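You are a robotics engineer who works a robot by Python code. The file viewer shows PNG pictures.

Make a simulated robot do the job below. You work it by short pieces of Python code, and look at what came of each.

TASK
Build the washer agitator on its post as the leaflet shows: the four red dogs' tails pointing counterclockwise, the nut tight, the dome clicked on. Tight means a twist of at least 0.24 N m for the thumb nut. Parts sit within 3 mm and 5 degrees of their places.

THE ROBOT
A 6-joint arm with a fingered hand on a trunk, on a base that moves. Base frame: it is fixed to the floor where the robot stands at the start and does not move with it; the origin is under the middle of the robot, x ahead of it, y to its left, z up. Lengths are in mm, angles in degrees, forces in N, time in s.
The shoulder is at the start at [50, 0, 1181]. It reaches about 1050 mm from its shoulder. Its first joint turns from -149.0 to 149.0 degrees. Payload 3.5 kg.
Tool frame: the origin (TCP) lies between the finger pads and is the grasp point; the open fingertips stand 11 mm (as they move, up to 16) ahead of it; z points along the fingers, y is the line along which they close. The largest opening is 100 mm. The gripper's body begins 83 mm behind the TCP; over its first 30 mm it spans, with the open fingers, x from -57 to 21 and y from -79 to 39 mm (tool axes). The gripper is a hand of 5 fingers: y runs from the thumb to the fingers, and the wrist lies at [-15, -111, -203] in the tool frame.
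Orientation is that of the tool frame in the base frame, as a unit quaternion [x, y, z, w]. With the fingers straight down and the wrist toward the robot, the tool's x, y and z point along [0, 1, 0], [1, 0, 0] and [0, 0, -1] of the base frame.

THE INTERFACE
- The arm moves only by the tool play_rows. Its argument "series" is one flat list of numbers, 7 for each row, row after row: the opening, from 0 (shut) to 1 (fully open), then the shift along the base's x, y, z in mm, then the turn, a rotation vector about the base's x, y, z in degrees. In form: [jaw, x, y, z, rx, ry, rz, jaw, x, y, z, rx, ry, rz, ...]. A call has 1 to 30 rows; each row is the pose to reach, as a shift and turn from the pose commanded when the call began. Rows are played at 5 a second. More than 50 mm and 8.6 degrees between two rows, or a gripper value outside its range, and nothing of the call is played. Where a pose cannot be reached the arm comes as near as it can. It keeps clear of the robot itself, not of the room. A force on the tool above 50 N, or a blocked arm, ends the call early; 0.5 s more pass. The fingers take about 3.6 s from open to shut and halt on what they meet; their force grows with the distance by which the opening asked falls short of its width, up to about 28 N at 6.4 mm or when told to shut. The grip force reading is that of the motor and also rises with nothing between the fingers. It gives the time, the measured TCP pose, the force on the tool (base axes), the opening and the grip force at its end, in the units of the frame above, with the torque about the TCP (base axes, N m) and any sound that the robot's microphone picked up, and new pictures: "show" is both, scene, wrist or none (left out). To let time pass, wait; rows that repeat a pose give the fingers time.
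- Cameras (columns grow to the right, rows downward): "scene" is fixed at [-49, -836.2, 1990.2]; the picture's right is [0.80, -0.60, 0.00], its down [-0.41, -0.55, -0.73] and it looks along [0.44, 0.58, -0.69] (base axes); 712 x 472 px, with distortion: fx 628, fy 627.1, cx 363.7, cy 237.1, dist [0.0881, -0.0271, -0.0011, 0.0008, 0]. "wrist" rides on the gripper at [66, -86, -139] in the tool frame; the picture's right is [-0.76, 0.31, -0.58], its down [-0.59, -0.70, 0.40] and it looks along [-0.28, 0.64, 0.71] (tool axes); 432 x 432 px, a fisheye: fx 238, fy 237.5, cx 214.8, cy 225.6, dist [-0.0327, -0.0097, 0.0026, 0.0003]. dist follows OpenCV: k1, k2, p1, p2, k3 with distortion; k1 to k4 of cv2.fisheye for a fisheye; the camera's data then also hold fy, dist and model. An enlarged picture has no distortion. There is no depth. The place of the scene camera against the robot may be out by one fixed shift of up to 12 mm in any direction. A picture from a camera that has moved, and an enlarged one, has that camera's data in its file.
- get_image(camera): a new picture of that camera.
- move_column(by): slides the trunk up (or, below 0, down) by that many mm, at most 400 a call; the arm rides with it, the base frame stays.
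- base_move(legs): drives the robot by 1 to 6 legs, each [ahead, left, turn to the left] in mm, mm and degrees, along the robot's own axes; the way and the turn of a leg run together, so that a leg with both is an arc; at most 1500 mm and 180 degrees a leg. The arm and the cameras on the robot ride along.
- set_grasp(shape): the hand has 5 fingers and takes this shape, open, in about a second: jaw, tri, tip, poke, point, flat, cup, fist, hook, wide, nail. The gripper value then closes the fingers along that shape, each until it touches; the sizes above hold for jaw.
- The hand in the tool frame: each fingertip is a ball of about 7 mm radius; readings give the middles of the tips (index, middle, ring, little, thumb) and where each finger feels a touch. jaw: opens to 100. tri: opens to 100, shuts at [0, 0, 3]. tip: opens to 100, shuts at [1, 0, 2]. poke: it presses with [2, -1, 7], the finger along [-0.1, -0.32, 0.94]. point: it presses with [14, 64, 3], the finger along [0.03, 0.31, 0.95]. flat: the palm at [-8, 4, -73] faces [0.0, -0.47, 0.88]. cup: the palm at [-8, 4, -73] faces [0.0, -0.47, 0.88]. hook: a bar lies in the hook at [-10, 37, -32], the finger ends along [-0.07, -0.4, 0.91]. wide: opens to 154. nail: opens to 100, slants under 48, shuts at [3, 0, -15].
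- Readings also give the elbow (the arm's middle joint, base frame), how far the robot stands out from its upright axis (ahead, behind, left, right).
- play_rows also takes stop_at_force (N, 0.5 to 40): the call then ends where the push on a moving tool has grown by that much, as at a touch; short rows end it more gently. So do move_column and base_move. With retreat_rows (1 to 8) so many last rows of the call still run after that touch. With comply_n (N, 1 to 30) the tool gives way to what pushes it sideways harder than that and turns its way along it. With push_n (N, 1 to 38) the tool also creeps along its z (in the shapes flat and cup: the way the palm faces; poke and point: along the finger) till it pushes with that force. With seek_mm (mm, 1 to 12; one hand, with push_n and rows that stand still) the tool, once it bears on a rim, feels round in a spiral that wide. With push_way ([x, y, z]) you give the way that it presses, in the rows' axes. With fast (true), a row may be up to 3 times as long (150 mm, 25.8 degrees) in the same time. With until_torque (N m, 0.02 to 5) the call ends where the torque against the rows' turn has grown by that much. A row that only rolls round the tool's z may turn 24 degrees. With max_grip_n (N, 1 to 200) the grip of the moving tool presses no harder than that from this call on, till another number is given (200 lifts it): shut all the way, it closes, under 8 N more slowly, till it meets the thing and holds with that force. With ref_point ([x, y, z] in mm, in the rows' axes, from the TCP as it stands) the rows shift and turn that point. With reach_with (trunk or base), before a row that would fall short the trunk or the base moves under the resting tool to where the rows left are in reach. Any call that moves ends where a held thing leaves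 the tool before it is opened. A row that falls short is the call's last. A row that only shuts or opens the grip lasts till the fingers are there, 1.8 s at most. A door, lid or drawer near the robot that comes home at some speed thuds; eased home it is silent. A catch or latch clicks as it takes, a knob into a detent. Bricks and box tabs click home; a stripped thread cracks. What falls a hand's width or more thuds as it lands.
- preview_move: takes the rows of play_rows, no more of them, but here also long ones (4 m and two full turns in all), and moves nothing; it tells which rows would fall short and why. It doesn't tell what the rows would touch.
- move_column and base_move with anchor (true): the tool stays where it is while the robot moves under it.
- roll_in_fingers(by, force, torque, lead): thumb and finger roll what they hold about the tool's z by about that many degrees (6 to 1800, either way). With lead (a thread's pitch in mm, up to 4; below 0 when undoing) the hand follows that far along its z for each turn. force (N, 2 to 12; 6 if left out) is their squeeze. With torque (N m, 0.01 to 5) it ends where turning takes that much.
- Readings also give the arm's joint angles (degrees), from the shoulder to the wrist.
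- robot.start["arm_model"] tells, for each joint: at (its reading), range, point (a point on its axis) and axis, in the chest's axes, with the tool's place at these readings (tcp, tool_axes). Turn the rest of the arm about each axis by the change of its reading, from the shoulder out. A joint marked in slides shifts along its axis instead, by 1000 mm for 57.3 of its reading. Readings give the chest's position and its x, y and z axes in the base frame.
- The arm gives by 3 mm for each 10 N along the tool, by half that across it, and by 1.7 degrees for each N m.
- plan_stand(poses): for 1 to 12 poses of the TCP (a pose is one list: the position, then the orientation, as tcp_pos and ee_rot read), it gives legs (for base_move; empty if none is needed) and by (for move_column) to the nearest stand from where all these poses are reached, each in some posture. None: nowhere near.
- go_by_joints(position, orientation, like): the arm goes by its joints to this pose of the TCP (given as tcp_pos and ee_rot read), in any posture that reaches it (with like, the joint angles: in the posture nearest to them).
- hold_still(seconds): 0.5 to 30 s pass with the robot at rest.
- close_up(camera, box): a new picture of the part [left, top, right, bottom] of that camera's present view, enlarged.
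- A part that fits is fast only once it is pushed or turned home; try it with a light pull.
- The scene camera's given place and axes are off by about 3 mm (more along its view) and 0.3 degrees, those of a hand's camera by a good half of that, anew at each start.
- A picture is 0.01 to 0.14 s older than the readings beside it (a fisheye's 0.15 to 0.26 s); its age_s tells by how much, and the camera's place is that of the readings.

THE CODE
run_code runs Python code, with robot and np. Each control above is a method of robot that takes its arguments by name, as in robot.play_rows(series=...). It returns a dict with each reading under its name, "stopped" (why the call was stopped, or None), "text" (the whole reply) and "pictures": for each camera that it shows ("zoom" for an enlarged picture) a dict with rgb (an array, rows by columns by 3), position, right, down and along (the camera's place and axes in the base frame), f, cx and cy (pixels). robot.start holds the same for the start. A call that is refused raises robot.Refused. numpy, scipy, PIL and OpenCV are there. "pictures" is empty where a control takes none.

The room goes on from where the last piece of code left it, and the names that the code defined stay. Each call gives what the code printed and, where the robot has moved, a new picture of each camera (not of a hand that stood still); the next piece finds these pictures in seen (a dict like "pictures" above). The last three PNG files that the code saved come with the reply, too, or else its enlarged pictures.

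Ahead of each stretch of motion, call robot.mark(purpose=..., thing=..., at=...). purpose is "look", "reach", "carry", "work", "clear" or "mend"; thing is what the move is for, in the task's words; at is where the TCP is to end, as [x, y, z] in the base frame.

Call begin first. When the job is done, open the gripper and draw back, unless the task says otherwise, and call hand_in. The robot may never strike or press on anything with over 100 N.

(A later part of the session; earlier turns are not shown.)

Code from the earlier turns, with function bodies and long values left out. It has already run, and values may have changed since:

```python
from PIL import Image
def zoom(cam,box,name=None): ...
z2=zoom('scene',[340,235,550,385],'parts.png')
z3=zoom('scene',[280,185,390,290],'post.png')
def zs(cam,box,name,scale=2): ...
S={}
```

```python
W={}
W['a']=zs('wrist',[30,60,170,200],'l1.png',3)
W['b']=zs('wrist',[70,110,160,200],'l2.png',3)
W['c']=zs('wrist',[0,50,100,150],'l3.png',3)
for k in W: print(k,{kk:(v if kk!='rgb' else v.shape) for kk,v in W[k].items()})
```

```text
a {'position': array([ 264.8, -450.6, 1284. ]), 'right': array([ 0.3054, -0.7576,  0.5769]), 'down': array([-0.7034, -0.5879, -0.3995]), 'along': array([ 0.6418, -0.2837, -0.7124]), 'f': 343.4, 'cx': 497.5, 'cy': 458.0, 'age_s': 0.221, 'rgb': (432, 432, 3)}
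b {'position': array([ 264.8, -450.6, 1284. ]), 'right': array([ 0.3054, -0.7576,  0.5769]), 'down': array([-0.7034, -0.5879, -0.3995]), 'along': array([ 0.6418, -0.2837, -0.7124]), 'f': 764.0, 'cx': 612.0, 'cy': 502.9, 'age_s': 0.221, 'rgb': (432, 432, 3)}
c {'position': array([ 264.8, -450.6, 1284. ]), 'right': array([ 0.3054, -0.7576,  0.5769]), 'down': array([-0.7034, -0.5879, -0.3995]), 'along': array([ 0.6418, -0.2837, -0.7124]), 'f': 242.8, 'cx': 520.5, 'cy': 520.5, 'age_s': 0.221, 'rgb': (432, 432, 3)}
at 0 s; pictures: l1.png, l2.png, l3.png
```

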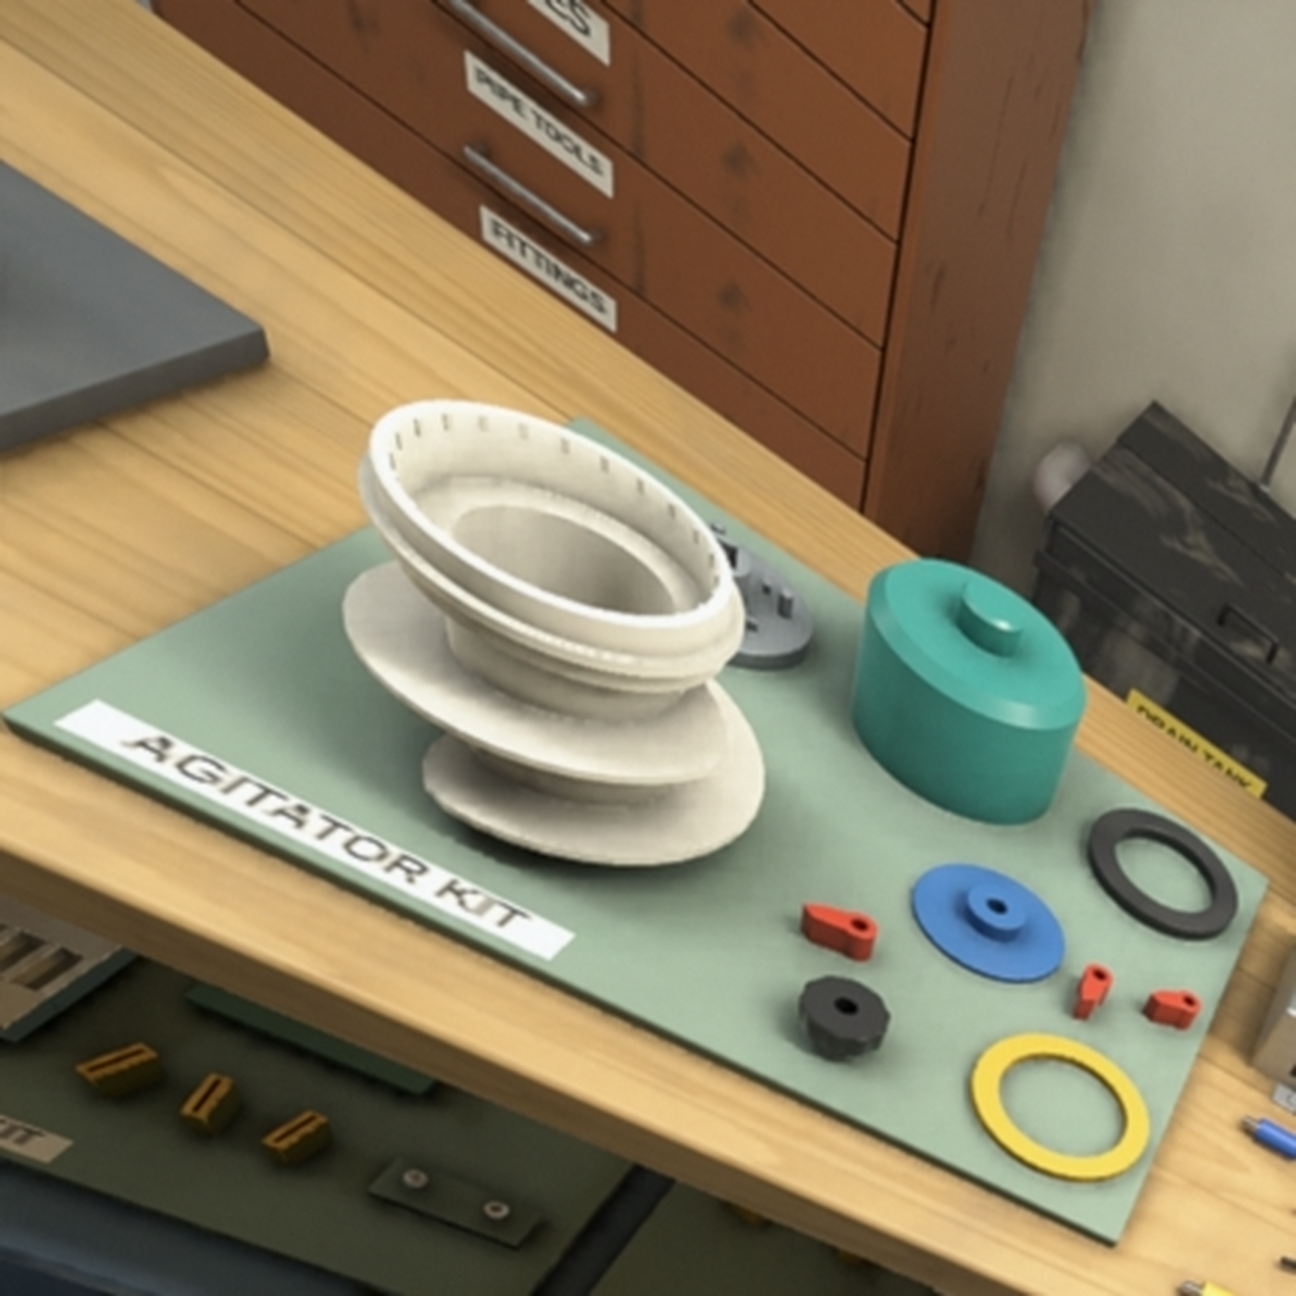

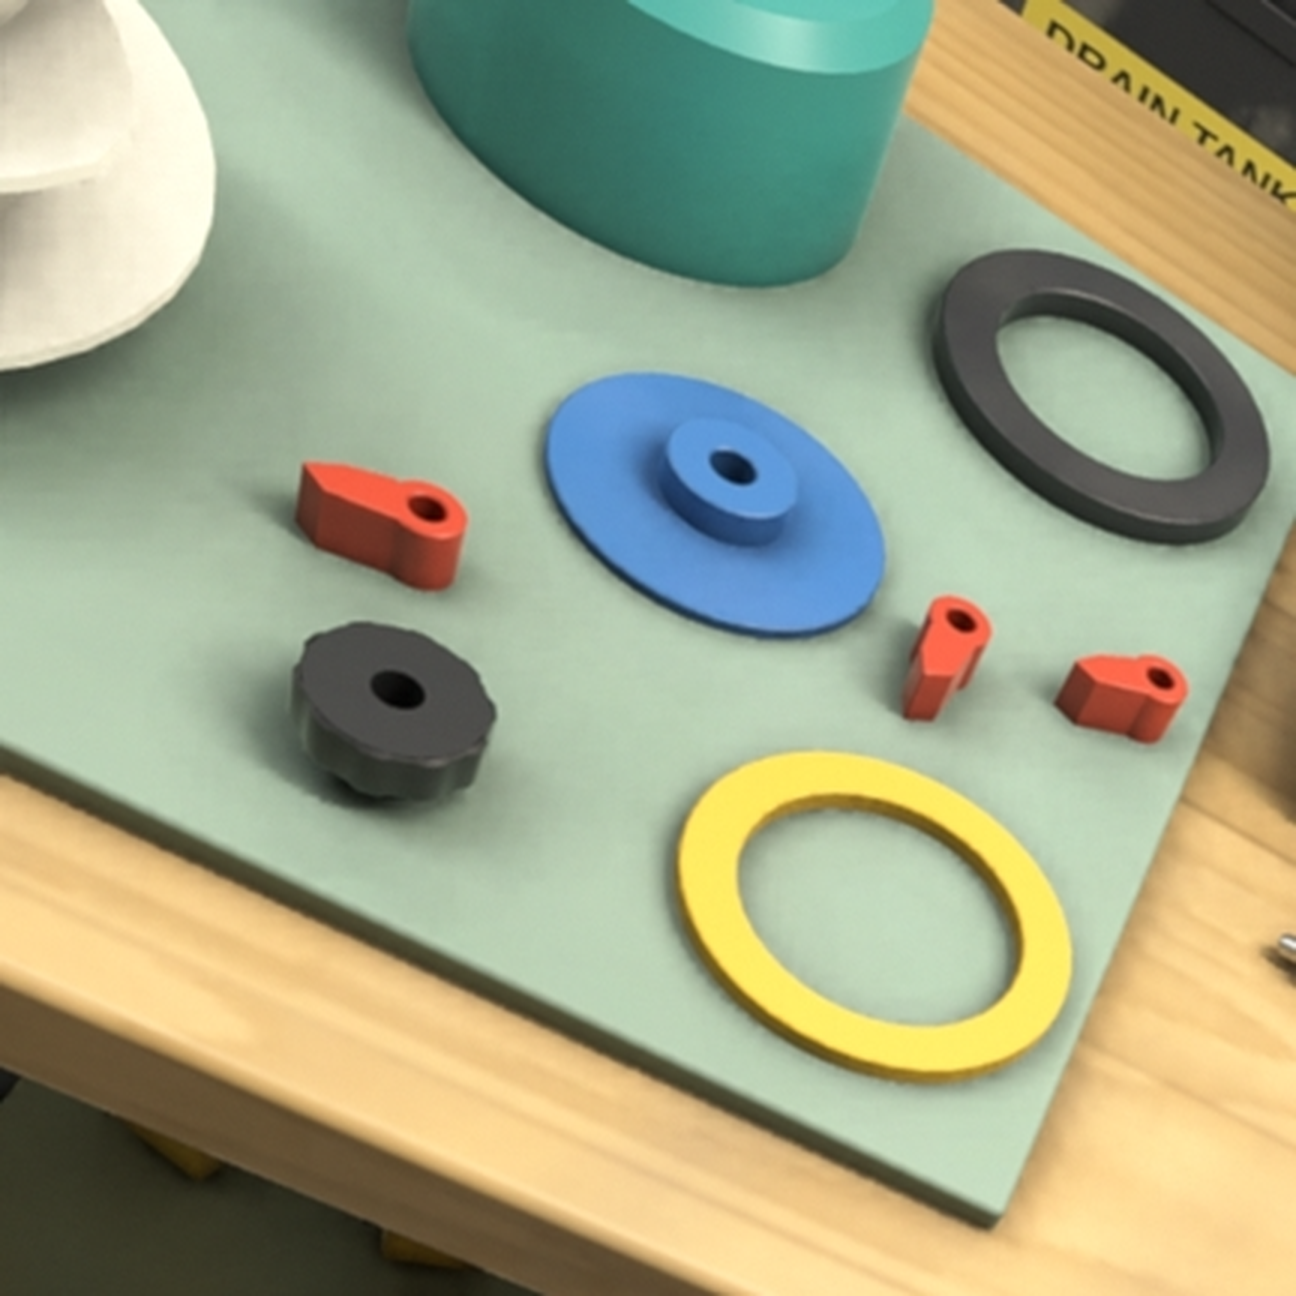

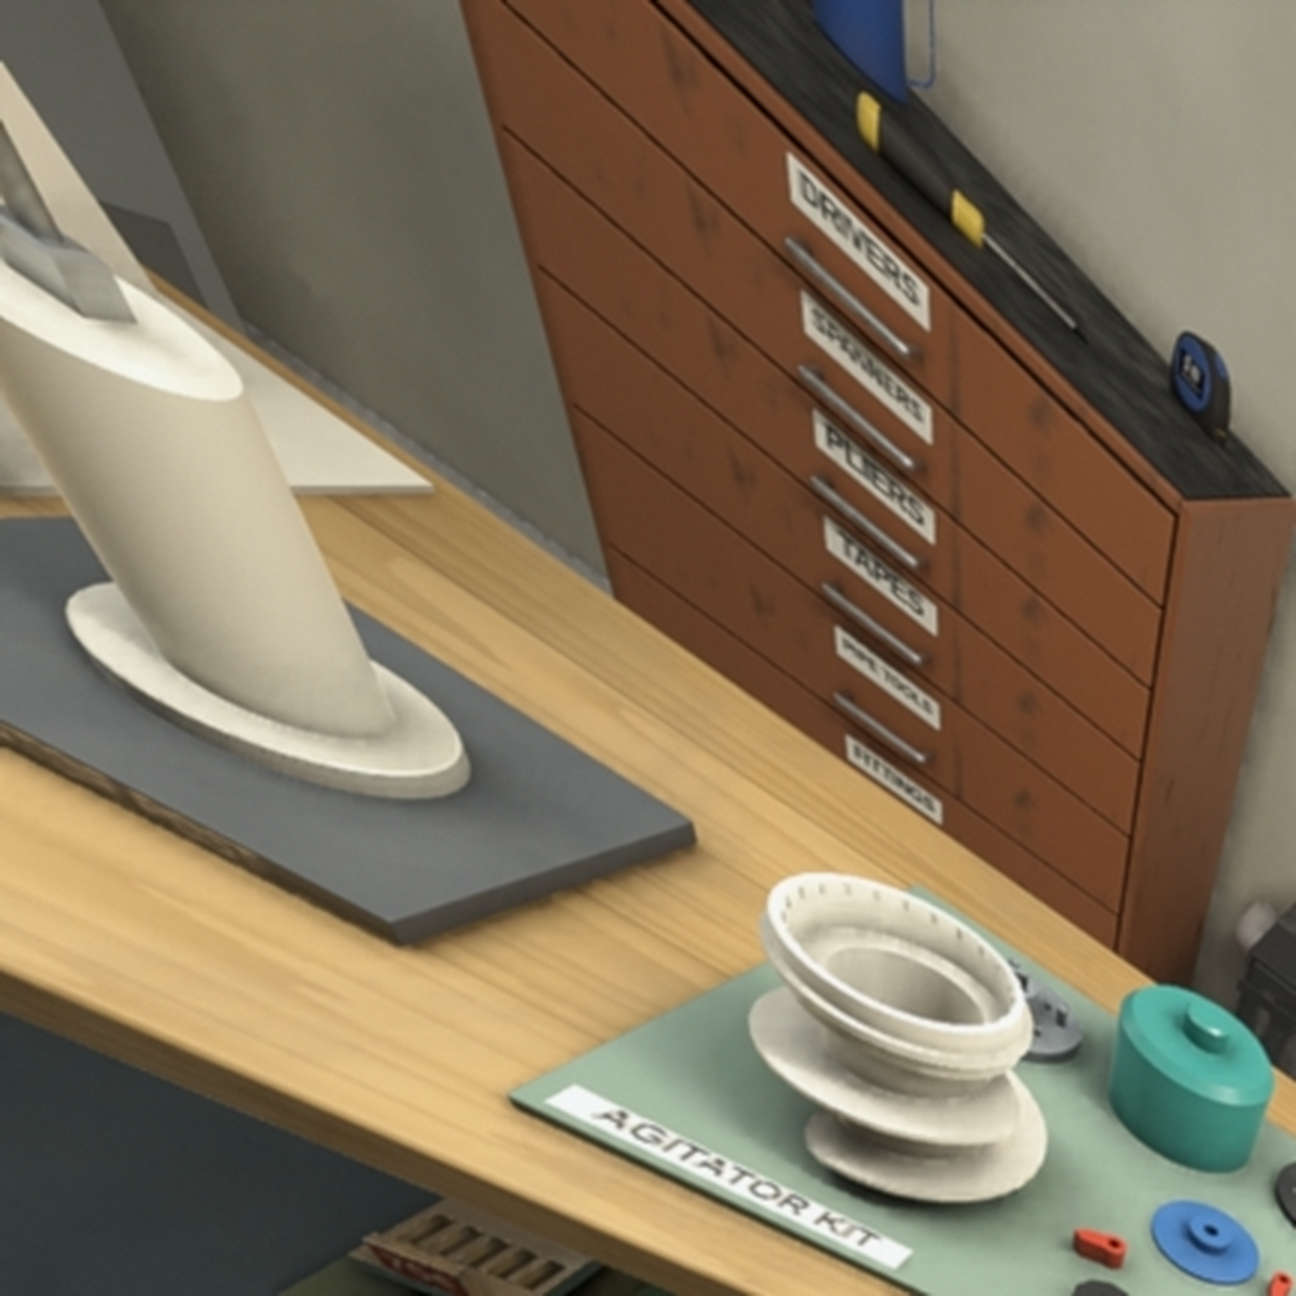

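```python
import cv2
from scipy.spatial.transform import Rotation as Rot
from scipy.optimize import least_squares
np.set_printoptions(precision=2,suppress=True,linewidth=150)
def ray(p,u,v,s=1):
    u=(u+.5)/s-.5; v=(v+.5)/s-.5
    d=p['along']+p['right']*(u-p['cx'])/p['f']+p['down']*(v-p['cy'])/p['f']
    return np.array(p['position'],float),d/np.linalg.norm(d)
def onz(p,u,v,z,s=1):
    o,d=ray(p,u,v,s); return o+d*(z-o[2])/d[2]
def proj(p,X,s=1):
    X=np.atleast_2d(X)-p['position']
    z=X@p['along']; u=X@p['right']/z*p['f']+p['cx']; v=X@p['down']/z*p['f']+p['cy']
    return np.stack([(u+.5)*s-.5,(v+.5)*s-.5],1)
def tri(rays):
    A=np.zeros((3,3));b=np.zeros(3)
    for o,d in rays:
        M=np.eye(3)-np.outer(d,d);A+=M;b+=M@o
    X=np.linalg.solve(A,b)
    return X,[np.linalg.norm(np.cross(X-o,d)) for o,d in rays]
pairs={'dogA':((307,371),(427,509)),'dogB':((970,466),(960,621)),'dogC':((1268,535),(1160,679)),'blue':((705,276),(733,466)),'nut':((214,597),(397,690))}
for k,(a,b) in pairs.items():
    print(k,tri([ray(S['dogs'],*a,2),ray(W['b'],*b,3)]))
for k,(a,b) in {'matNL':((38,244),(4,716)),'matFL':((275,20),(578,418)),'matFR':((677,237),(1268,882)),'plate':((150,30),(265,330)),'knob':((454,99),(992,605))}.items():
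    print(k,tri([ray(z2,*a,1),ray(W['a'],*b,3)]))
print(tri([ray(z3,362,443,1),ray(W['c'],392,921,3)]),tri([ray(z3,557,271,1),ray(W['c'],694,825,3)]))
```

```text
dogA (array([ 610.  , -248.05,  882.15]), [np.float64(4.519521728415871), np.float64(4.519521728415745)])
dogB (array([ 672.29, -327.76,  890.95]), [np.float64(4.993586893020603), np.float64(4.993586893020385)])
dogC (array([ 697.42, -365.19,  892.93]), [np.float64(5.100558794518756), np.float64(5.100558794518781)])
blue (array([ 670.62, -273.38,  884.95]), [np.float64(4.729063699739436), np.float64(4.729063699739415)])
nut (array([ 562.41, -277.23,  893.12]), [np.float64(4.535900718206666), np.float64(4.535900718206621)])
matNL (array([492.83, -36.91, 834.66]), [np.float64(1.5601713174678622), np.float64(1.56017131746787)])
matFL (array([786.22,  28.75, 848.47]), [np.float64(2.13361230583603), np.float64(2.1336123058360585)])
matFR (array([ 849.19, -342.33,  872.34]), [np.float64(4.665091528583184), np.float64(4.6650915285832575)])
plate (array([695.85,  81.43, 849.7 ]), [np.float64(1.9919833269573117), np.float64(1.9919833269571157)])
knob (array([ 763.78, -189.48,  945.14]), [np.float64(4.345151547255733), np.float64(4.345151547255602)])
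(array([524.99,  38.28, 850.36]), [np.float64(0.6297229228751836), np.float64(0.6297229228752431)]) (array([694.08,  78.92, 850.87]), [np.float64(1.6756520917818454), np.float64(1.6756520917819666)])
at 0 s; pictures: none, as the robot has not moved
```

```python
S['post']=zs('scene',[285,190,385,257],'l1.png')
S['plate']=zoom('scene',[278,218,390,292])
S['ring']=zs('scene',[445,255,555,330],'l2.png')
S['posttop']=zs('scene',[308,192,358,226],'l3.png')
S['mat']=z2
zm=845
for k,(u,v,h) in {'ring':(576,240,6),'dome':(454,99,70),'blue':(434,283,12),'nut':(324,355,20),'dogA':(344,304,14),'dogB':(493,327,14),'dogC':(560,342,14),'dogD':(224,74,14),'cam':(318,90,20),'aug':(235,139,95),'yel':(449,417,4),'NL':(38,244,0),'FL':(275,20,0),'FR':(677,237,0)}.items():
    print(k,onz(z2,u,v,zm+h))
for uv in [(362,443),(557,271),(133,303)]: print(onz(z3,*uv,zm+7))
q=[0.7071,0.7071,0,0]
print(robot.plan_stand(poses=[[590,145,1000]+q,[810,-300,860]+q,[590,-250,860]+q])['text'])
```

```text
ring [ 807.66 -284.86  851.  ]
dome [ 787.94 -165.67  915.  ]
blue [ 691.35 -254.    857.  ]
nut [ 580.71 -258.24  865.  ]
dogA [ 625.35 -230.17  859.  ]
dogB [ 695.73 -308.79  859.  ]
dogC [ 723.92 -346.44  859.  ]
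dogD [704.31  -0.2  859.  ]
cam [748.18 -62.9  865.  ]
aug [ 614.82 -115.46  940.  ]
yel [ 623.24 -340.7   849.  ]
NL [489.67 -43.9  845.  ]
FL [787.82  33.39 845.  ]
FR [ 874.53 -325.28  845.  ]
[524.83  37.   852.  ]
[692.06  79.08 852.  ]
[482.76 203.86 852.  ]
legs: []
by: -200.0
at 0 s; pictures: scene, wrist, l1.png, l2.png, l3.png
```

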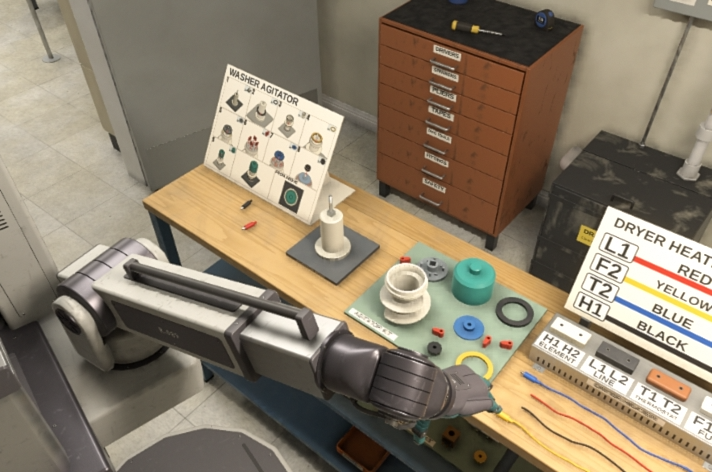

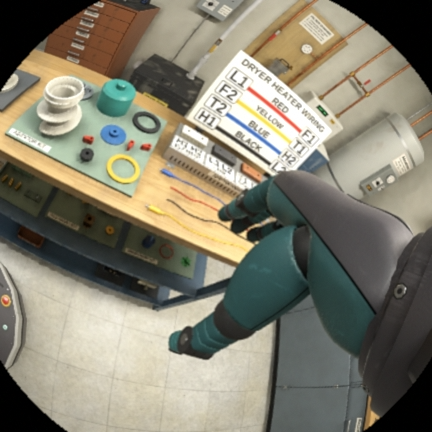

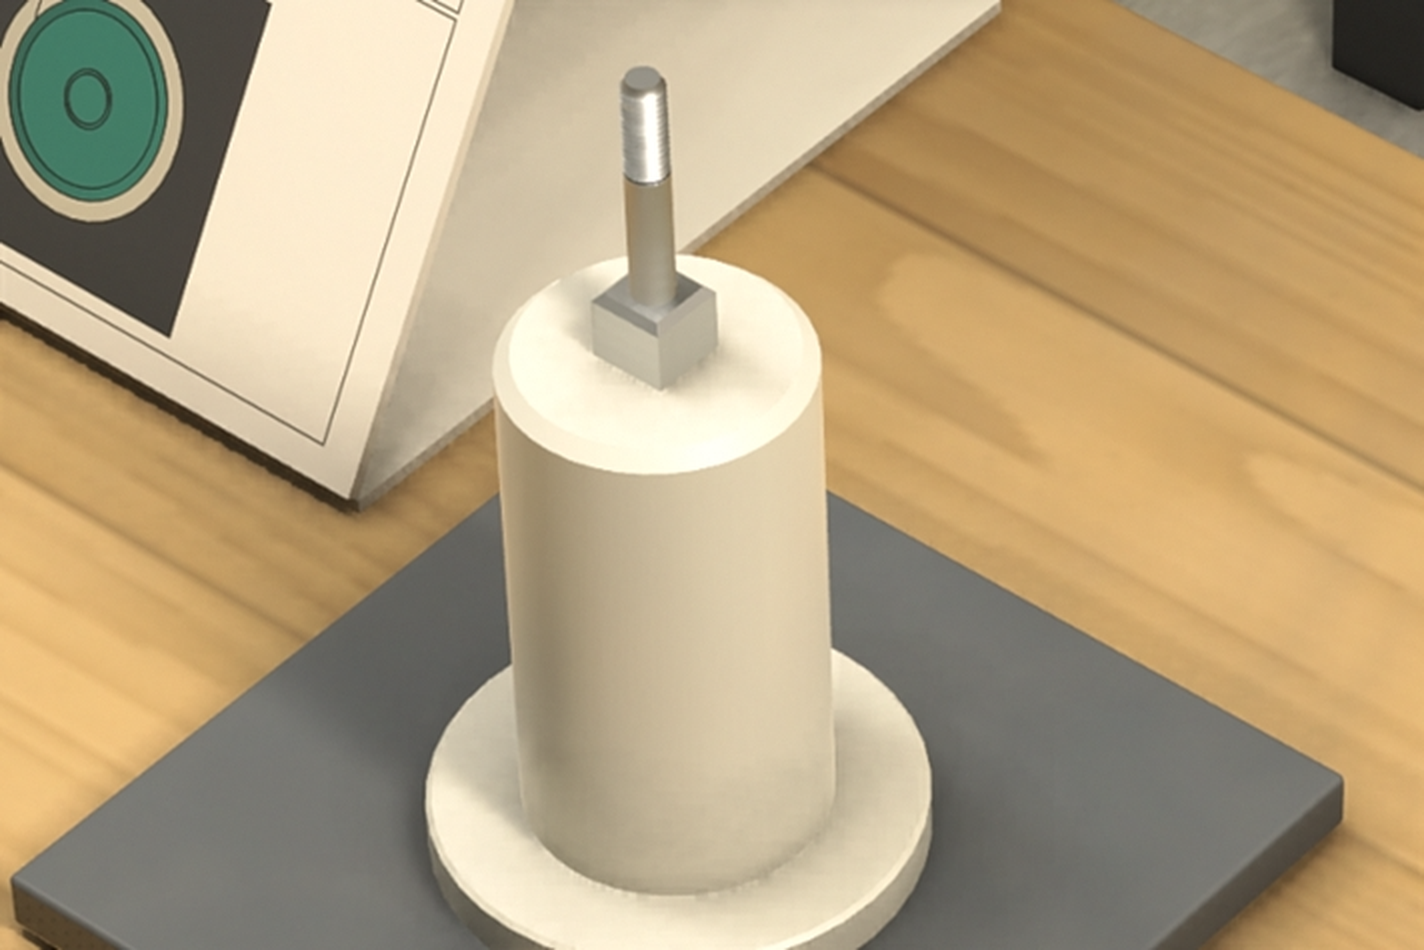

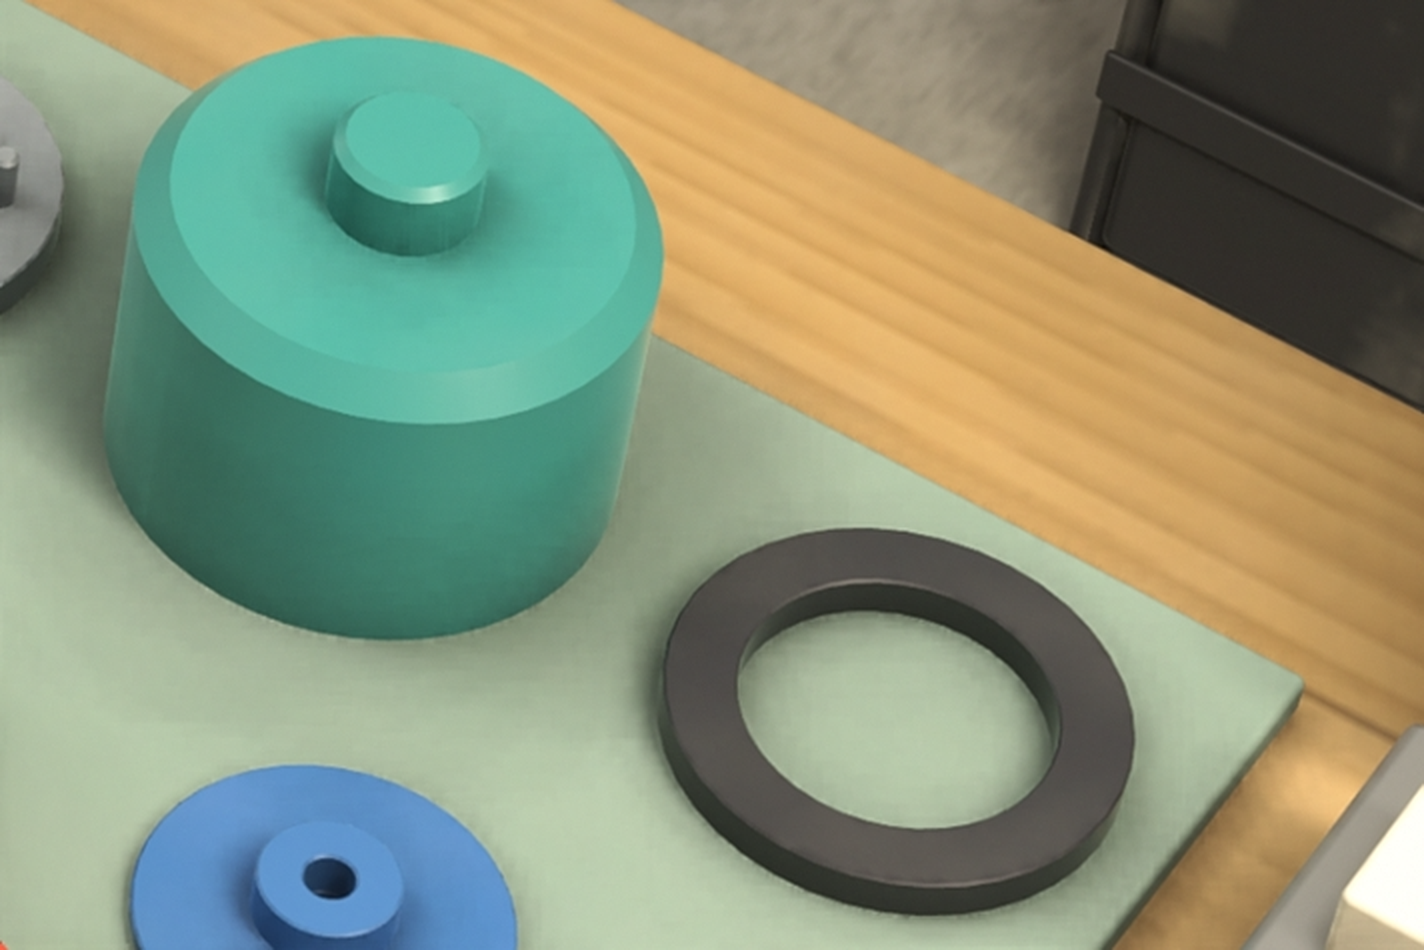

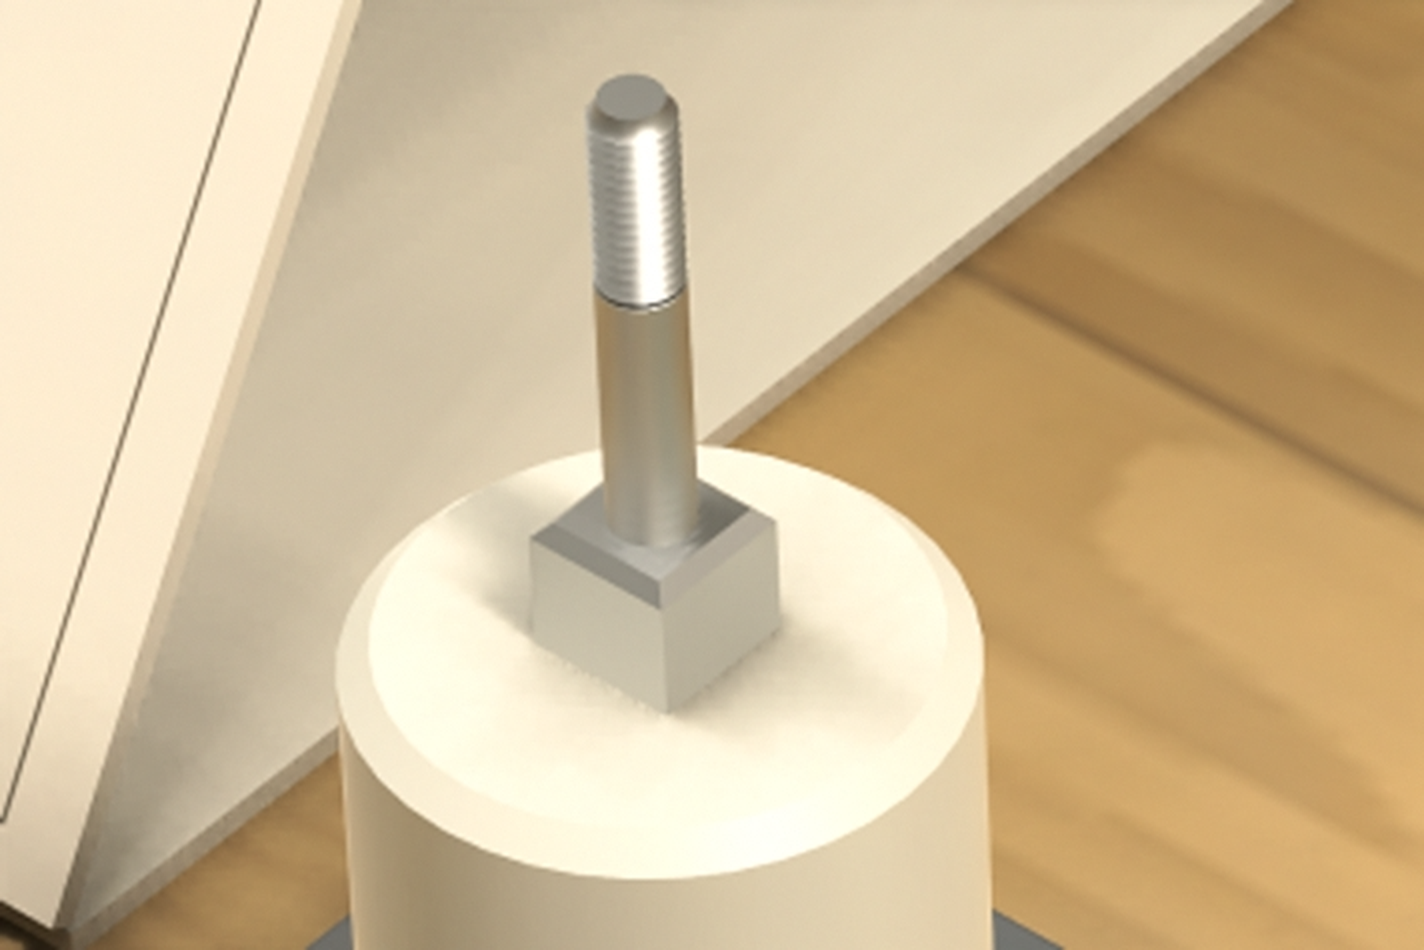

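```python
p=zoom('scene',[0,200,400,472])
im=cv2.resize(p['rgb'],None,fx=2,fy=2,interpolation=cv2.INTER_CUBIC).copy()
def poly(im,p,X,s,col=(255,0,0),closed=True,t=1):
    uv=proj(p,X,s); cv2.polylines(im,[np.round(uv*16).astype(np.int32)],closed,col,t,cv2.LINE_AA,4)
for z in (0,300):
    poly(im,p,np.array([[310,310,z],[310,-310,z],[-310,-310,z],[-310,310,z]]),2)
    poly(im,p,np.array([[310,310,z],[310,-310,z],[-310,-310,z],[-310,310,z]])+[-160,-150,0],2,(0,255,0))
Image.fromarray(im).save('l1.png')
p2=zs('wrist',[0,216,216,432],'l2.png',2)
for z in (450,650,850): print(z,onz(p,680,800,z,2),onz(p,280,940,z,2),onz(p,0,230,z,2))
```

```text
450 [129.14 135.21 450.  ] [-155.63  208.17  450.  ] [-122.97 1088.63  450.  ]
650 [106.     9.07 650.  ] [-141.78   72.55  650.  ] [-113.37  838.69  650.  ]
850 [  82.87 -117.07  850.  ] [-127.94  -63.06  850.  ] [-103.76  588.74  850.  ]
at 0 s; pictures: l1.png, l2.png
```

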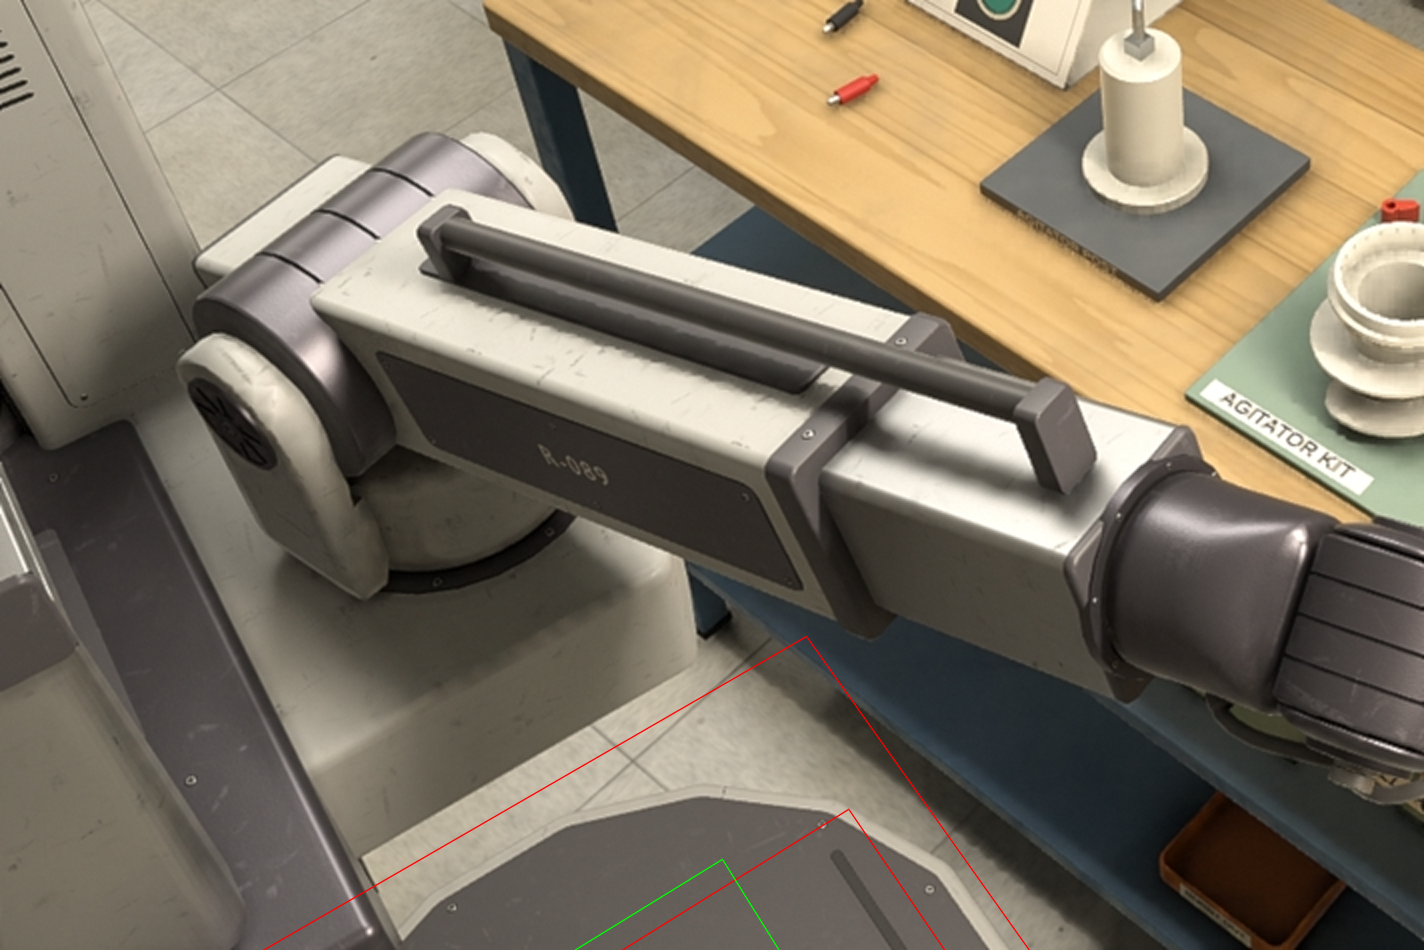

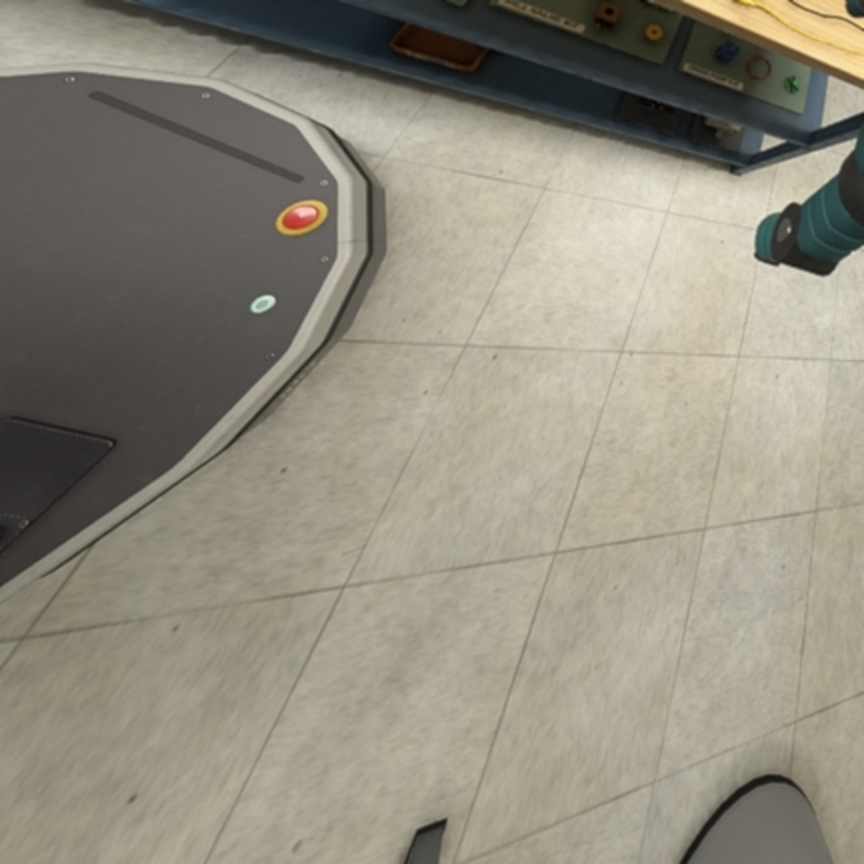

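```python
from scipy.ndimage import map_coordinates, gaussian_filter
def circ(c,r,a0=0,a1=360,n=72):
    a=np.radians(np.linspace(a0,a1,n)); return np.stack([c[0]+r*np.cos(a),c[1]+r*np.sin(a),np.full(n,c[2])],1)
def fitc(p,pts,z,s=2):
    X=np.array([onz(p,u,v,z,s) for u,v in pts])[:,:2]
    A=np.c_[2*X,np.ones(len(X))]; x=np.linalg.lstsq(A,(X**2).sum(1),rcond=None)[0]
    return np.array([x[0],x[1],z]),np.sqrt(x[2]+x[0]**2+x[1]**2)
def edges(p,X,w=3,minq=2):
    if 'g' not in p: p['g']=gaussian_filter(p['rgb'].astype(float),(0.7,0.7,0))
    uv=proj(p,X); t=np.gradient(uv,axis=0); t/=np.linalg.norm(t,axis=1)[:,None]; nn=np.c_[-t[:,1],t[:,0]]
    ss=np.arange(-w,w+.01,.1); out=[]; H,Wd=p['rgb'].shape[:2]
    for i,(q,n) in enumerate(zip(uv,nn)):
        if not(w+1<q[0]<Wd-w-2 and w+1<q[1]<H-w-2): continue
        f=lambda o:np.stack([map_coordinates(p['g'][:,:,c],[q[1]+(ss+o)*n[1],q[0]+(ss+o)*n[0]],order=1) for c in range(3)],1)
        g=np.linalg.norm(f(.7)-f(-.7),axis=1); k=g.argmax()
        if 0<k<len(ss)-1 and g[k]>minq: out.append(q+ss[k]*n)
    return np.array(out)
def az(p,c): d=p['position']-c; return np.degrees(np.arctan2(d[1],d[0]))
def refine(p,c,r,arc=(0,360),w=3,free='xyr',it=3):
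    c=np.array(c,float)
    for _ in range(it):
        a=az(p,c); E=edges(p,circ(c,r,a+arc[0],a+arc[1]),w)
        idx=['xyzr'.index(k) for k in free]; v=np.r_[c,r]
        def res(x):
            vv=v.copy(); vv[idx]=x
            return np.array([np.linalg.norm(onz(p,*e,vv[2])[:2]-vv[:2])-vv[3] for e in E])
        o=least_squares(res,v[idx],loss='cauchy',f_scale=.15); v[idx]=o.x; c,r=v[:3],v[3]; w=max(1.5,w*.7)
    return c,r,np.median(abs(o.fun)),E
def zr(p,c,pts,s=2,r=None):
    def res(x): return [np.linalg.norm(onz(p,u,v,x[0],s)[:2]-c[:2])-(x[1] if r is None else r) for u,v in pts]
    return least_squares(res,[c[2],20]).x
def show(n,o): print(n,o[0],'D',round(2*o[1],2),'res',round(o[2],2)); return o[0]
zm=845
p=S['ring']
c=show('ring out',refine(p,*fitc(p,[(665,680),(860,528),(1134,735),(930,886)],zm+8)))
show('ring in',refine(p,*fitc(p,[(737,685),(875,579),(1062,725),(920,828)],zm+8)))
print(' bottom',zr(p,c,[(930,914),(659,710),(760,862),(1080,858)]))
c=show('dome bottom',refine(p,*fitc(p,[(105,430),(200,578),(400,638),(560,585),(612,505)],zm),arc=(-80,80)))
print(' shoulder',zr(p,c,[(134,215),(230,362),(430,423),(620,355),(663,255)]),'top',zr(p,c,[(171,185),(380,37),(636,225),(430,372)]),'knob',zr(p,c,[(333,148),(412,202),(488,155)]),zr(p,c,[(346,135),(408,92),(477,143),(412,185)]))
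p=S['aug']
c=show('aug rim out',refine(p,*fitc(p,[(351,285),(590,102),(858,300),(620,476)],zm+100)))
show('aug rim in',refine(p,*fitc(p,[(371,285),(590,113),(838,300),(620,459)],zm+100)))
print(' flange',zr(p,c,[(327,330),(400,478),(620,553),(800,490),(878,340)]),' bore',zr(p,c,[(436,365),(500,268),(595,246),(700,275),(764,370)]))
p=S['dogs']
c=show('yel out',refine(p,*fitc(p,[(508,840),(600,697),(750,656),(950,735),(1035,890)],zm+4),arc=(60,260)))
show('yel in',refine(p,*fitc(p,[(580,835),(650,738),(755,713),(900,770),(964,885)],zm+4),arc=(60,260)))
print(' bottom',zr(p,c,[(755,733),(650,757),(900,793),(600,800)]))
c=show('blue out',refine(p,*fitc(p,[(484,300),(680,150),(915,340),(720,490)],zm+3)))
print(' hub',zr(p,c,[(622,270),(700,212),(788,285),(710,343)]),'hole',zr(p,c,[(675,275),(704,253),(735,278),(706,300)]),'bottom',zr(p,c,[(720,501),(560,440),(860,448)]))
show('nut hole',refine(p,*fitc(p,[(186,597),(214,574),(242,597),(214,620)],zm+20)))
print(fitc(p,[(115,597),(210,518),(314,597),(214,678)],zm+20))
p=S['cam']
c=show('cam out',refine(p,*fitc(p,[(550,445),(700,305),(880,266),(1130,350),(1241,535),(1140,702),(910,772)],zm+8),arc=(0,250)))
print(' bottom',zr(p,c,[(910,826),(1100,778),(1210,668)]),'hub',zr(p,c,[(778,412),(897,498),(1022,422)]),zr(p,c,[(786,400),(897,323),(1015,412),(900,487)]))
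p=S['post']
c=show('flange',refine(p,*fitc(p,[(427,790),(470,695),(880,680),(932,790),(560,943),(820,935)],zm+17)))
print('base',zr(p,c,[(521,800),(580,875),(680,897),(780,868),(835,795)]))
p=S['posttop']
print('shoulder',zr(p,c,[(336,680),(450,836),(660,878),(880,820),(984,665)]),'top',zr(p,c,[(369,640),(480,790),(660,829),(860,770),(948,630)]),'stud',zr(p,c,[(596,96),(631,74),(666,96),(631,119)]),'thread',zr(p,c,[(594,282),(640,308),(688,280)]))
```

```text
ring out [ 806.78 -285.45  853.  ] D 86.36 res 0.04
ring in [ 806.8  -285.46  853.  ] D 58.96 res 0.07
 bottom [844.36  42.23]
dome bottom [ 777.95 -174.35  845.  ] D 98.3 res 0.05
 shoulder [905.8   49.13] top [912.94  43.09] knob [844.64  77.5 ] [929.63  12.05]
aug rim out [ 614.69 -116.08  945.  ] D 91.51 res 0.1
aug rim in [ 614.88 -115.71  945.  ] D 83.39 res 0.18
 flange [929.97  49.7 ]  bore [923.71  29.68]
yel out [ 623.91 -339.62  849.  ] D 80.16 res 0.05
yel in [ 623.7  -339.69  849.  ] D 58.81 res 0.04
 bottom [844.42  28.69]
blue out [ 690.53 -254.62  848.  ] D 69.86 res 0.06
 hub [858.21  13.38] hole [858.36   4.83] bottom [842.93  32.7 ]
nut hole [ 581.06 -257.98  865.  ] D 8.79 res 0.03
(array([ 581.07, -258.14,  865.  ]), np.float64(15.379000553199315))
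cam out [744.96 -66.76 853.  ] D 78.83 res 0.05
 bottom [842.51  38.55] hub [780.34  83.07] [845.27  26.36]
flange [587.34 142.02 862.  ] D 92.16 res 0.07
base [862.64  28.71]
shoulder [964.79  28.74] top [878.39  90.66] stud [1990.2  1166.98] thread [1990.2  1166.98]
at 0 s; pictures: none, as the robot has not moved
```

```python
def zr(p,c,pts,s=2,r=None):
    def res(x): return [np.linalg.norm(onz(p,u,v,x[0],s)[:2]-c[:2])-(x[1] if r is None else r) for u,v in pts]
    os=[least_squares(res,[c[2]+dz,10],bounds=([c[2]-120,0],[c[2]+200,60])) for dz in range(-100,200,10)]
    return min(os,key=lambda o:o.cost).x
p=S['posttop']; c=np.array([587.34,142.02,862])
print('top',zr(p,c,[(369,640),(480,790),(660,829),(860,770),(948,630)]),'stud',zr(p,c,[(596,96),(631,74),(666,96),(631,119)]),'thread',zr(p,c,[(594,282),(640,308),(688,280)]))
for z in (979,980,981): 
    Q=np.array([onz(p,u,v,z,2) for u,v in [(529,542),(661,609),(777,521)]]); print(z,Q-c,(Q[0]+Q[2])/2-c,np.linalg.norm(np.diff(Q,axis=0),axis=1),np.degrees(np.arctan2(*(Q[2]-Q[0])[1::-1]))+45)
p=S['cam']; c=np.array([744.96,-66.76,853])
print('hub',zr(p,c,[(778,412),(897,498),(1022,422)]),zr(p,c,[(786,400),(897,323),(1015,412),(900,487)]))
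pins=[(657,386),(948,270),(1140,487),(846,608)]; o=zr(p,c,pins); print('pins',o,[np.degrees(np.arctan2(*(onz(p,*q,o[0],2)-c)[1::-1])).round(1) for q in pins])
sq=[(848,342),(987,371),(959,468),(818,439)]; o=zr(p,c,sq); print('sq',o,[np.degrees(np.arctan2(*(onz(p,*q,o[0],2)-c)[1::-1])).round(1) for q in sq])
a=np.arctan2(*(onz(p,846,608,zr(p,c,pins)[0],2)-c)[1::-1]); Rz=Rot.from_euler('z',-a)
print('block top',Rz.apply([onz(p,*q,857.5,2)-c for q in [(940,616),(1012,626),(1007,649),(935,637)]]),'foot',Rz.apply([onz(p,*q,853,2)-c for q in [(1004,674),(934,662)]]))
print('dogD',[onz(p,*q,860,2)-onz(p,241,295,860,2) for q in [(211,295),(180,295),(275,260),(383,261),(423,293),(378,309),(294,321)]])
p=S['dogs']
for h,pts in [((1268,535),[(1232,508),(1174,504),(1135,516),(1160,544),(1240,555),(1313,537),(1290,535)]),((970,466),[(926,472),(902,507),(893,545),(938,544),(984,502)]),((307,371),[(284,339),(226,325),(184,328),(197,360),(272,386)])]:
    H=onz(p,*h,860,2); Q=np.array([onz(p,*q,860,2)-H for q in pts]); a=np.arctan2(Q[2,1],Q[2,0]); print(H,np.degrees(a)); print(Rot.from_euler('z',-a).apply(Q)[:,:2].round(1).tolist())
print('dog height',[ (z,np.linalg.norm(onz(p,893,545,z,2)[:2]-onz(p,882,606,845,2)[:2]).round(2)) for z in range(857,863)])
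AM=robot.start['arm_model']
print(np.linalg.norm(np.array(AM['point'][5])-AM['point'][1]))
```

```text
top [968.05  25.57] stud [1029.68    3.03] thread [1009.35    4.12]
979 [[ -8.95   6.64 117.  ]
 [ -4.78  -7.7  117.  ]
 [ 10.11  -4.18 117.  ]] [  0.58   1.23 117.  ] [14.93 15.3 ] 15.407574392030874
980 [[ -9.57   5.66 118.  ]
 [ -5.41  -8.66 118.  ]
 [  9.47  -5.15 118.  ]] [ -0.05   0.26 118.  ] [14.91 15.28] 15.40757439203091
981 [[-10.19   4.69 119.  ]
 [ -6.03  -9.62 119.  ]
 [  8.83  -6.11 119.  ]] [ -0.68  -0.71 119.  ] [14.9  15.27] 15.407574392031055
hub [869.39  13.74] [870.41  12.92]
pins [865.2  27.8] [np.float64(126.3), np.float64(36.8), np.float64(-53.4), np.float64(-143.8)]
sq [870.4   11.32] [np.float64(81.4), np.float64(-8.8), np.float64(-97.6), np.float64(171.4)]
block top [[18.63  9.34  4.5 ]
 [17.81 17.41  4.5 ]
 [21.45 17.61  4.5 ]
 [21.97  9.49  4.5 ]] foot [[21.06 17.55  0.  ]
 [21.52  9.63  0.  ]]
dogD [array([-2.75,  2.07,  0.  ]), array([-5.59,  4.21,  0.  ]), array([6.74, 2.02, 0.  ]), array([16.57, -5.58,  0.  ]), array([ 16.9 , -12.32,   0.  ]), array([ 11.11, -11.2 ,   0.  ]), array([ 2.18, -6.89,  0.  ])]
[ 723.98 -345.99  860.  ] 132.69026870807977
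[[5.6, -4.3], [14.6, -3.5], [20.6, -0.0], [16.6, 4.8], [4.3, 4.7], [-7.0, -0.9], [-3.4, -0.6]]
[ 696.28 -308.24  860.  ] -169.77368544930548
[[5.7, -4.4], [14.0, -3.2], [21.0, -0.0], [16.1, 5.1], [4.4, 5.7]]
[ 625.3  -231.13  860.  ] 118.41241058557704
[[5.5, -4.6], [14.9, -3.4], [20.8, 0.0], [16.7, 5.2], [4.1, 5.2]]
dog height [(857, np.float64(2.89)), (858, np.float64(2.1)), (859, np.float64(1.32)), (860, np.float64(0.58)), (861, np.float64(0.41)), (862, np.float64(1.12))]
588.1876826319981
at 0 s; pictures: none, as the robot has not moved
```

```python
holes=np.float32([(749,490),(735,353),(593,327),(607,461)]); tips=np.float32([(811,462),(688,283),(533,355),(657,528)])
Pn=np.float32([(27.8,0),(0,27.8),(-27.8,0),(0,-27.8)])
Af=np.linalg.lstsq(np.c_[holes,np.ones(4)],Pn,rcond=None)[0]
T=np.c_[tips,np.ones(4)]@Af-np.c_[holes,np.ones(4)]@Af
print([ (round(np.degrees(np.arctan2(t[1],t[0]))-90*i,1)%360,round(np.linalg.norm(t),1)) for i,t in enumerate(T)])
def fk(q):
    R=np.array(AM['tool_axes']).T; x=np.array(AM['tcp'],float)
    for i in range(6,-1,-1):
        ax=np.array(AM['axis'][i]); d=q[i]-AM['at'][i]
        if not ax.any(): continue
        if AM['slides'][i]: x=x+ax*d*1000/57.3
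        else:
            r=Rot.from_rotvec(ax/np.linalg.norm(ax)*np.radians(d)).as_matrix(); pt=np.array(AM['point'][i]); x=pt+r@(x-pt); R=r@R
    return x,R
R0=Rot.from_matrix(np.array([[0,1,0],[1,0,0],[0,0,-1]]).T)
def ori(yaw,ty=0,tx=0): return Rot.from_euler('z',yaw,degrees=True)*R0*Rot.from_euler('y',ty,degrees=True)*Rot.from_euler('x',tx,degrees=True)
def reach(P,R,sh):
    w=np.array(P)+R.apply([-15,-111,-203])-sh; L=np.linalg.norm(w)
    return round(L),round(np.degrees(np.arccos(R.apply([0,.6,.8])@w/L)))
for sh in ([-100,-150,1181],[-130,-100,1181],[-70,-200,1181]):
    print(sh)
    for n,P in {'post':[587,142,1000],'ring':[807,-285,855],'dome':[778,-174,920],'nut':[581,-258,860],'aug':[608,-123,950],'dogC':[724,-346,855],'dogD':[704,0,855]}.items():
        print(' ',n,[(y,)+reach(P,ori(y),np.array(sh)) for y in (-90,-45,0,45,90,135)])
zs('scene',[262,147,292,172],'l1.png')
```

```text
[(np.float64(77.9), np.float64(21.8)), (np.float64(76.9), np.float64(21.2)), (np.float64(78.39999999999998), np.float64(21.3)), (np.float64(80.69999999999999), np.float64(20.9))]
[-100, -150, 1181]
  post [(-90, 784, 109), (-45, 698, 83), (0, 640, 59), (45, 652, 59), (90, 725, 83), (135, 808, 108)]
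  ring [(-90, 901, 83), (-45, 830, 55), (0, 819, 45), (45, 877, 66), (90, 962, 93), (135, 1024, 114)]
  dome [(-90, 869, 90), (-45, 792, 63), (0, 770, 49), (45, 820, 65), (90, 905, 92), (135, 973, 114)]
  nut [(-90, 676, 82), (-45, 605, 53), (0, 595, 43), (45, 655, 66), (90, 739, 93), (135, 799, 113)]
  aug [(-90, 707, 95), (-45, 627, 67), (0, 598, 50), (45, 644, 65), (90, 728, 92), (135, 799, 115)]
  dogC [(-90, 823, 80), (-45, 756, 52), (0, 754, 46), (45, 817, 69), (90, 902, 95), (135, 958, 115)]
  dogD [(-90, 840, 94), (-45, 757, 66), (0, 717, 44), (45, 749, 54), (90, 829, 82), (135, 905, 106)]
[-130, -100, 1181]
  post [(-90, 786, 107), (-45, 701, 80), (0, 647, 58), (45, 667, 61), (90, 744, 85), (135, 825, 110)]
  ring [(-90, 933, 81), (-45, 865, 54), (0, 859, 46), (45, 920, 68), (90, 1005, 95), (135, 1064, 115)]
  dome [(-90, 896, 88), (-45, 821, 61), (0, 804, 49), (45, 858, 67), (90, 943, 94), (135, 1009, 116)]
  nut [(-90, 707, 80), (-45, 639, 52), (0, 635, 44), (45, 699, 68), (90, 783, 95), (135, 840, 114)]
  aug [(-90, 729, 92), (-45, 651, 65), (0, 629, 51), (45, 680, 68), (90, 765, 94), (135, 833, 116)]
  dogC [(-90, 859, 78), (-45, 795, 51), (0, 797, 47), (45, 863, 70), (90, 947, 97), (135, 1002, 116)]
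  dogD [(-90, 855, 92), (-45, 773, 64), (0, 738, 44), (45, 776, 57), (90, 858, 84), (135, 932, 107)]
[-70, -200, 1181]
  post [(-90, 786, 112), (-45, 701, 86), (0, 637, 61), (45, 641, 58), (90, 711, 80), (135, 795, 106)]
  ring [(-90, 871, 85), (-45, 798, 57), (0, 782, 44), (45, 837, 64), (90, 922, 91), (135, 986, 112)]
  dome [(-90, 846, 92), (-45, 767, 65), (0, 739, 49), (45, 785, 63), (90, 869, 90), (135, 940, 113)]
  nut [(-90, 649, 84), (-45, 574, 55), (0, 558, 41), (45, 613, 63), (90, 697, 91), (135, 760, 111)]
  aug [(-90, 690, 98), (-45, 607, 70), (0, 571, 51), (45, 611, 63), (90, 694, 90), (135, 768, 113)]
  dogC [(-90, 789, 81), (-45, 720, 53), (0, 712, 44), (45, 773, 67), (90, 858, 94), (135, 917, 114)]
  dogD [(-90, 829, 96), (-45, 746, 68), (0, 699, 45), (45, 725, 52), (90, 803, 79), (135, 882, 104)]
at 0 s; pictures: l1.png
```

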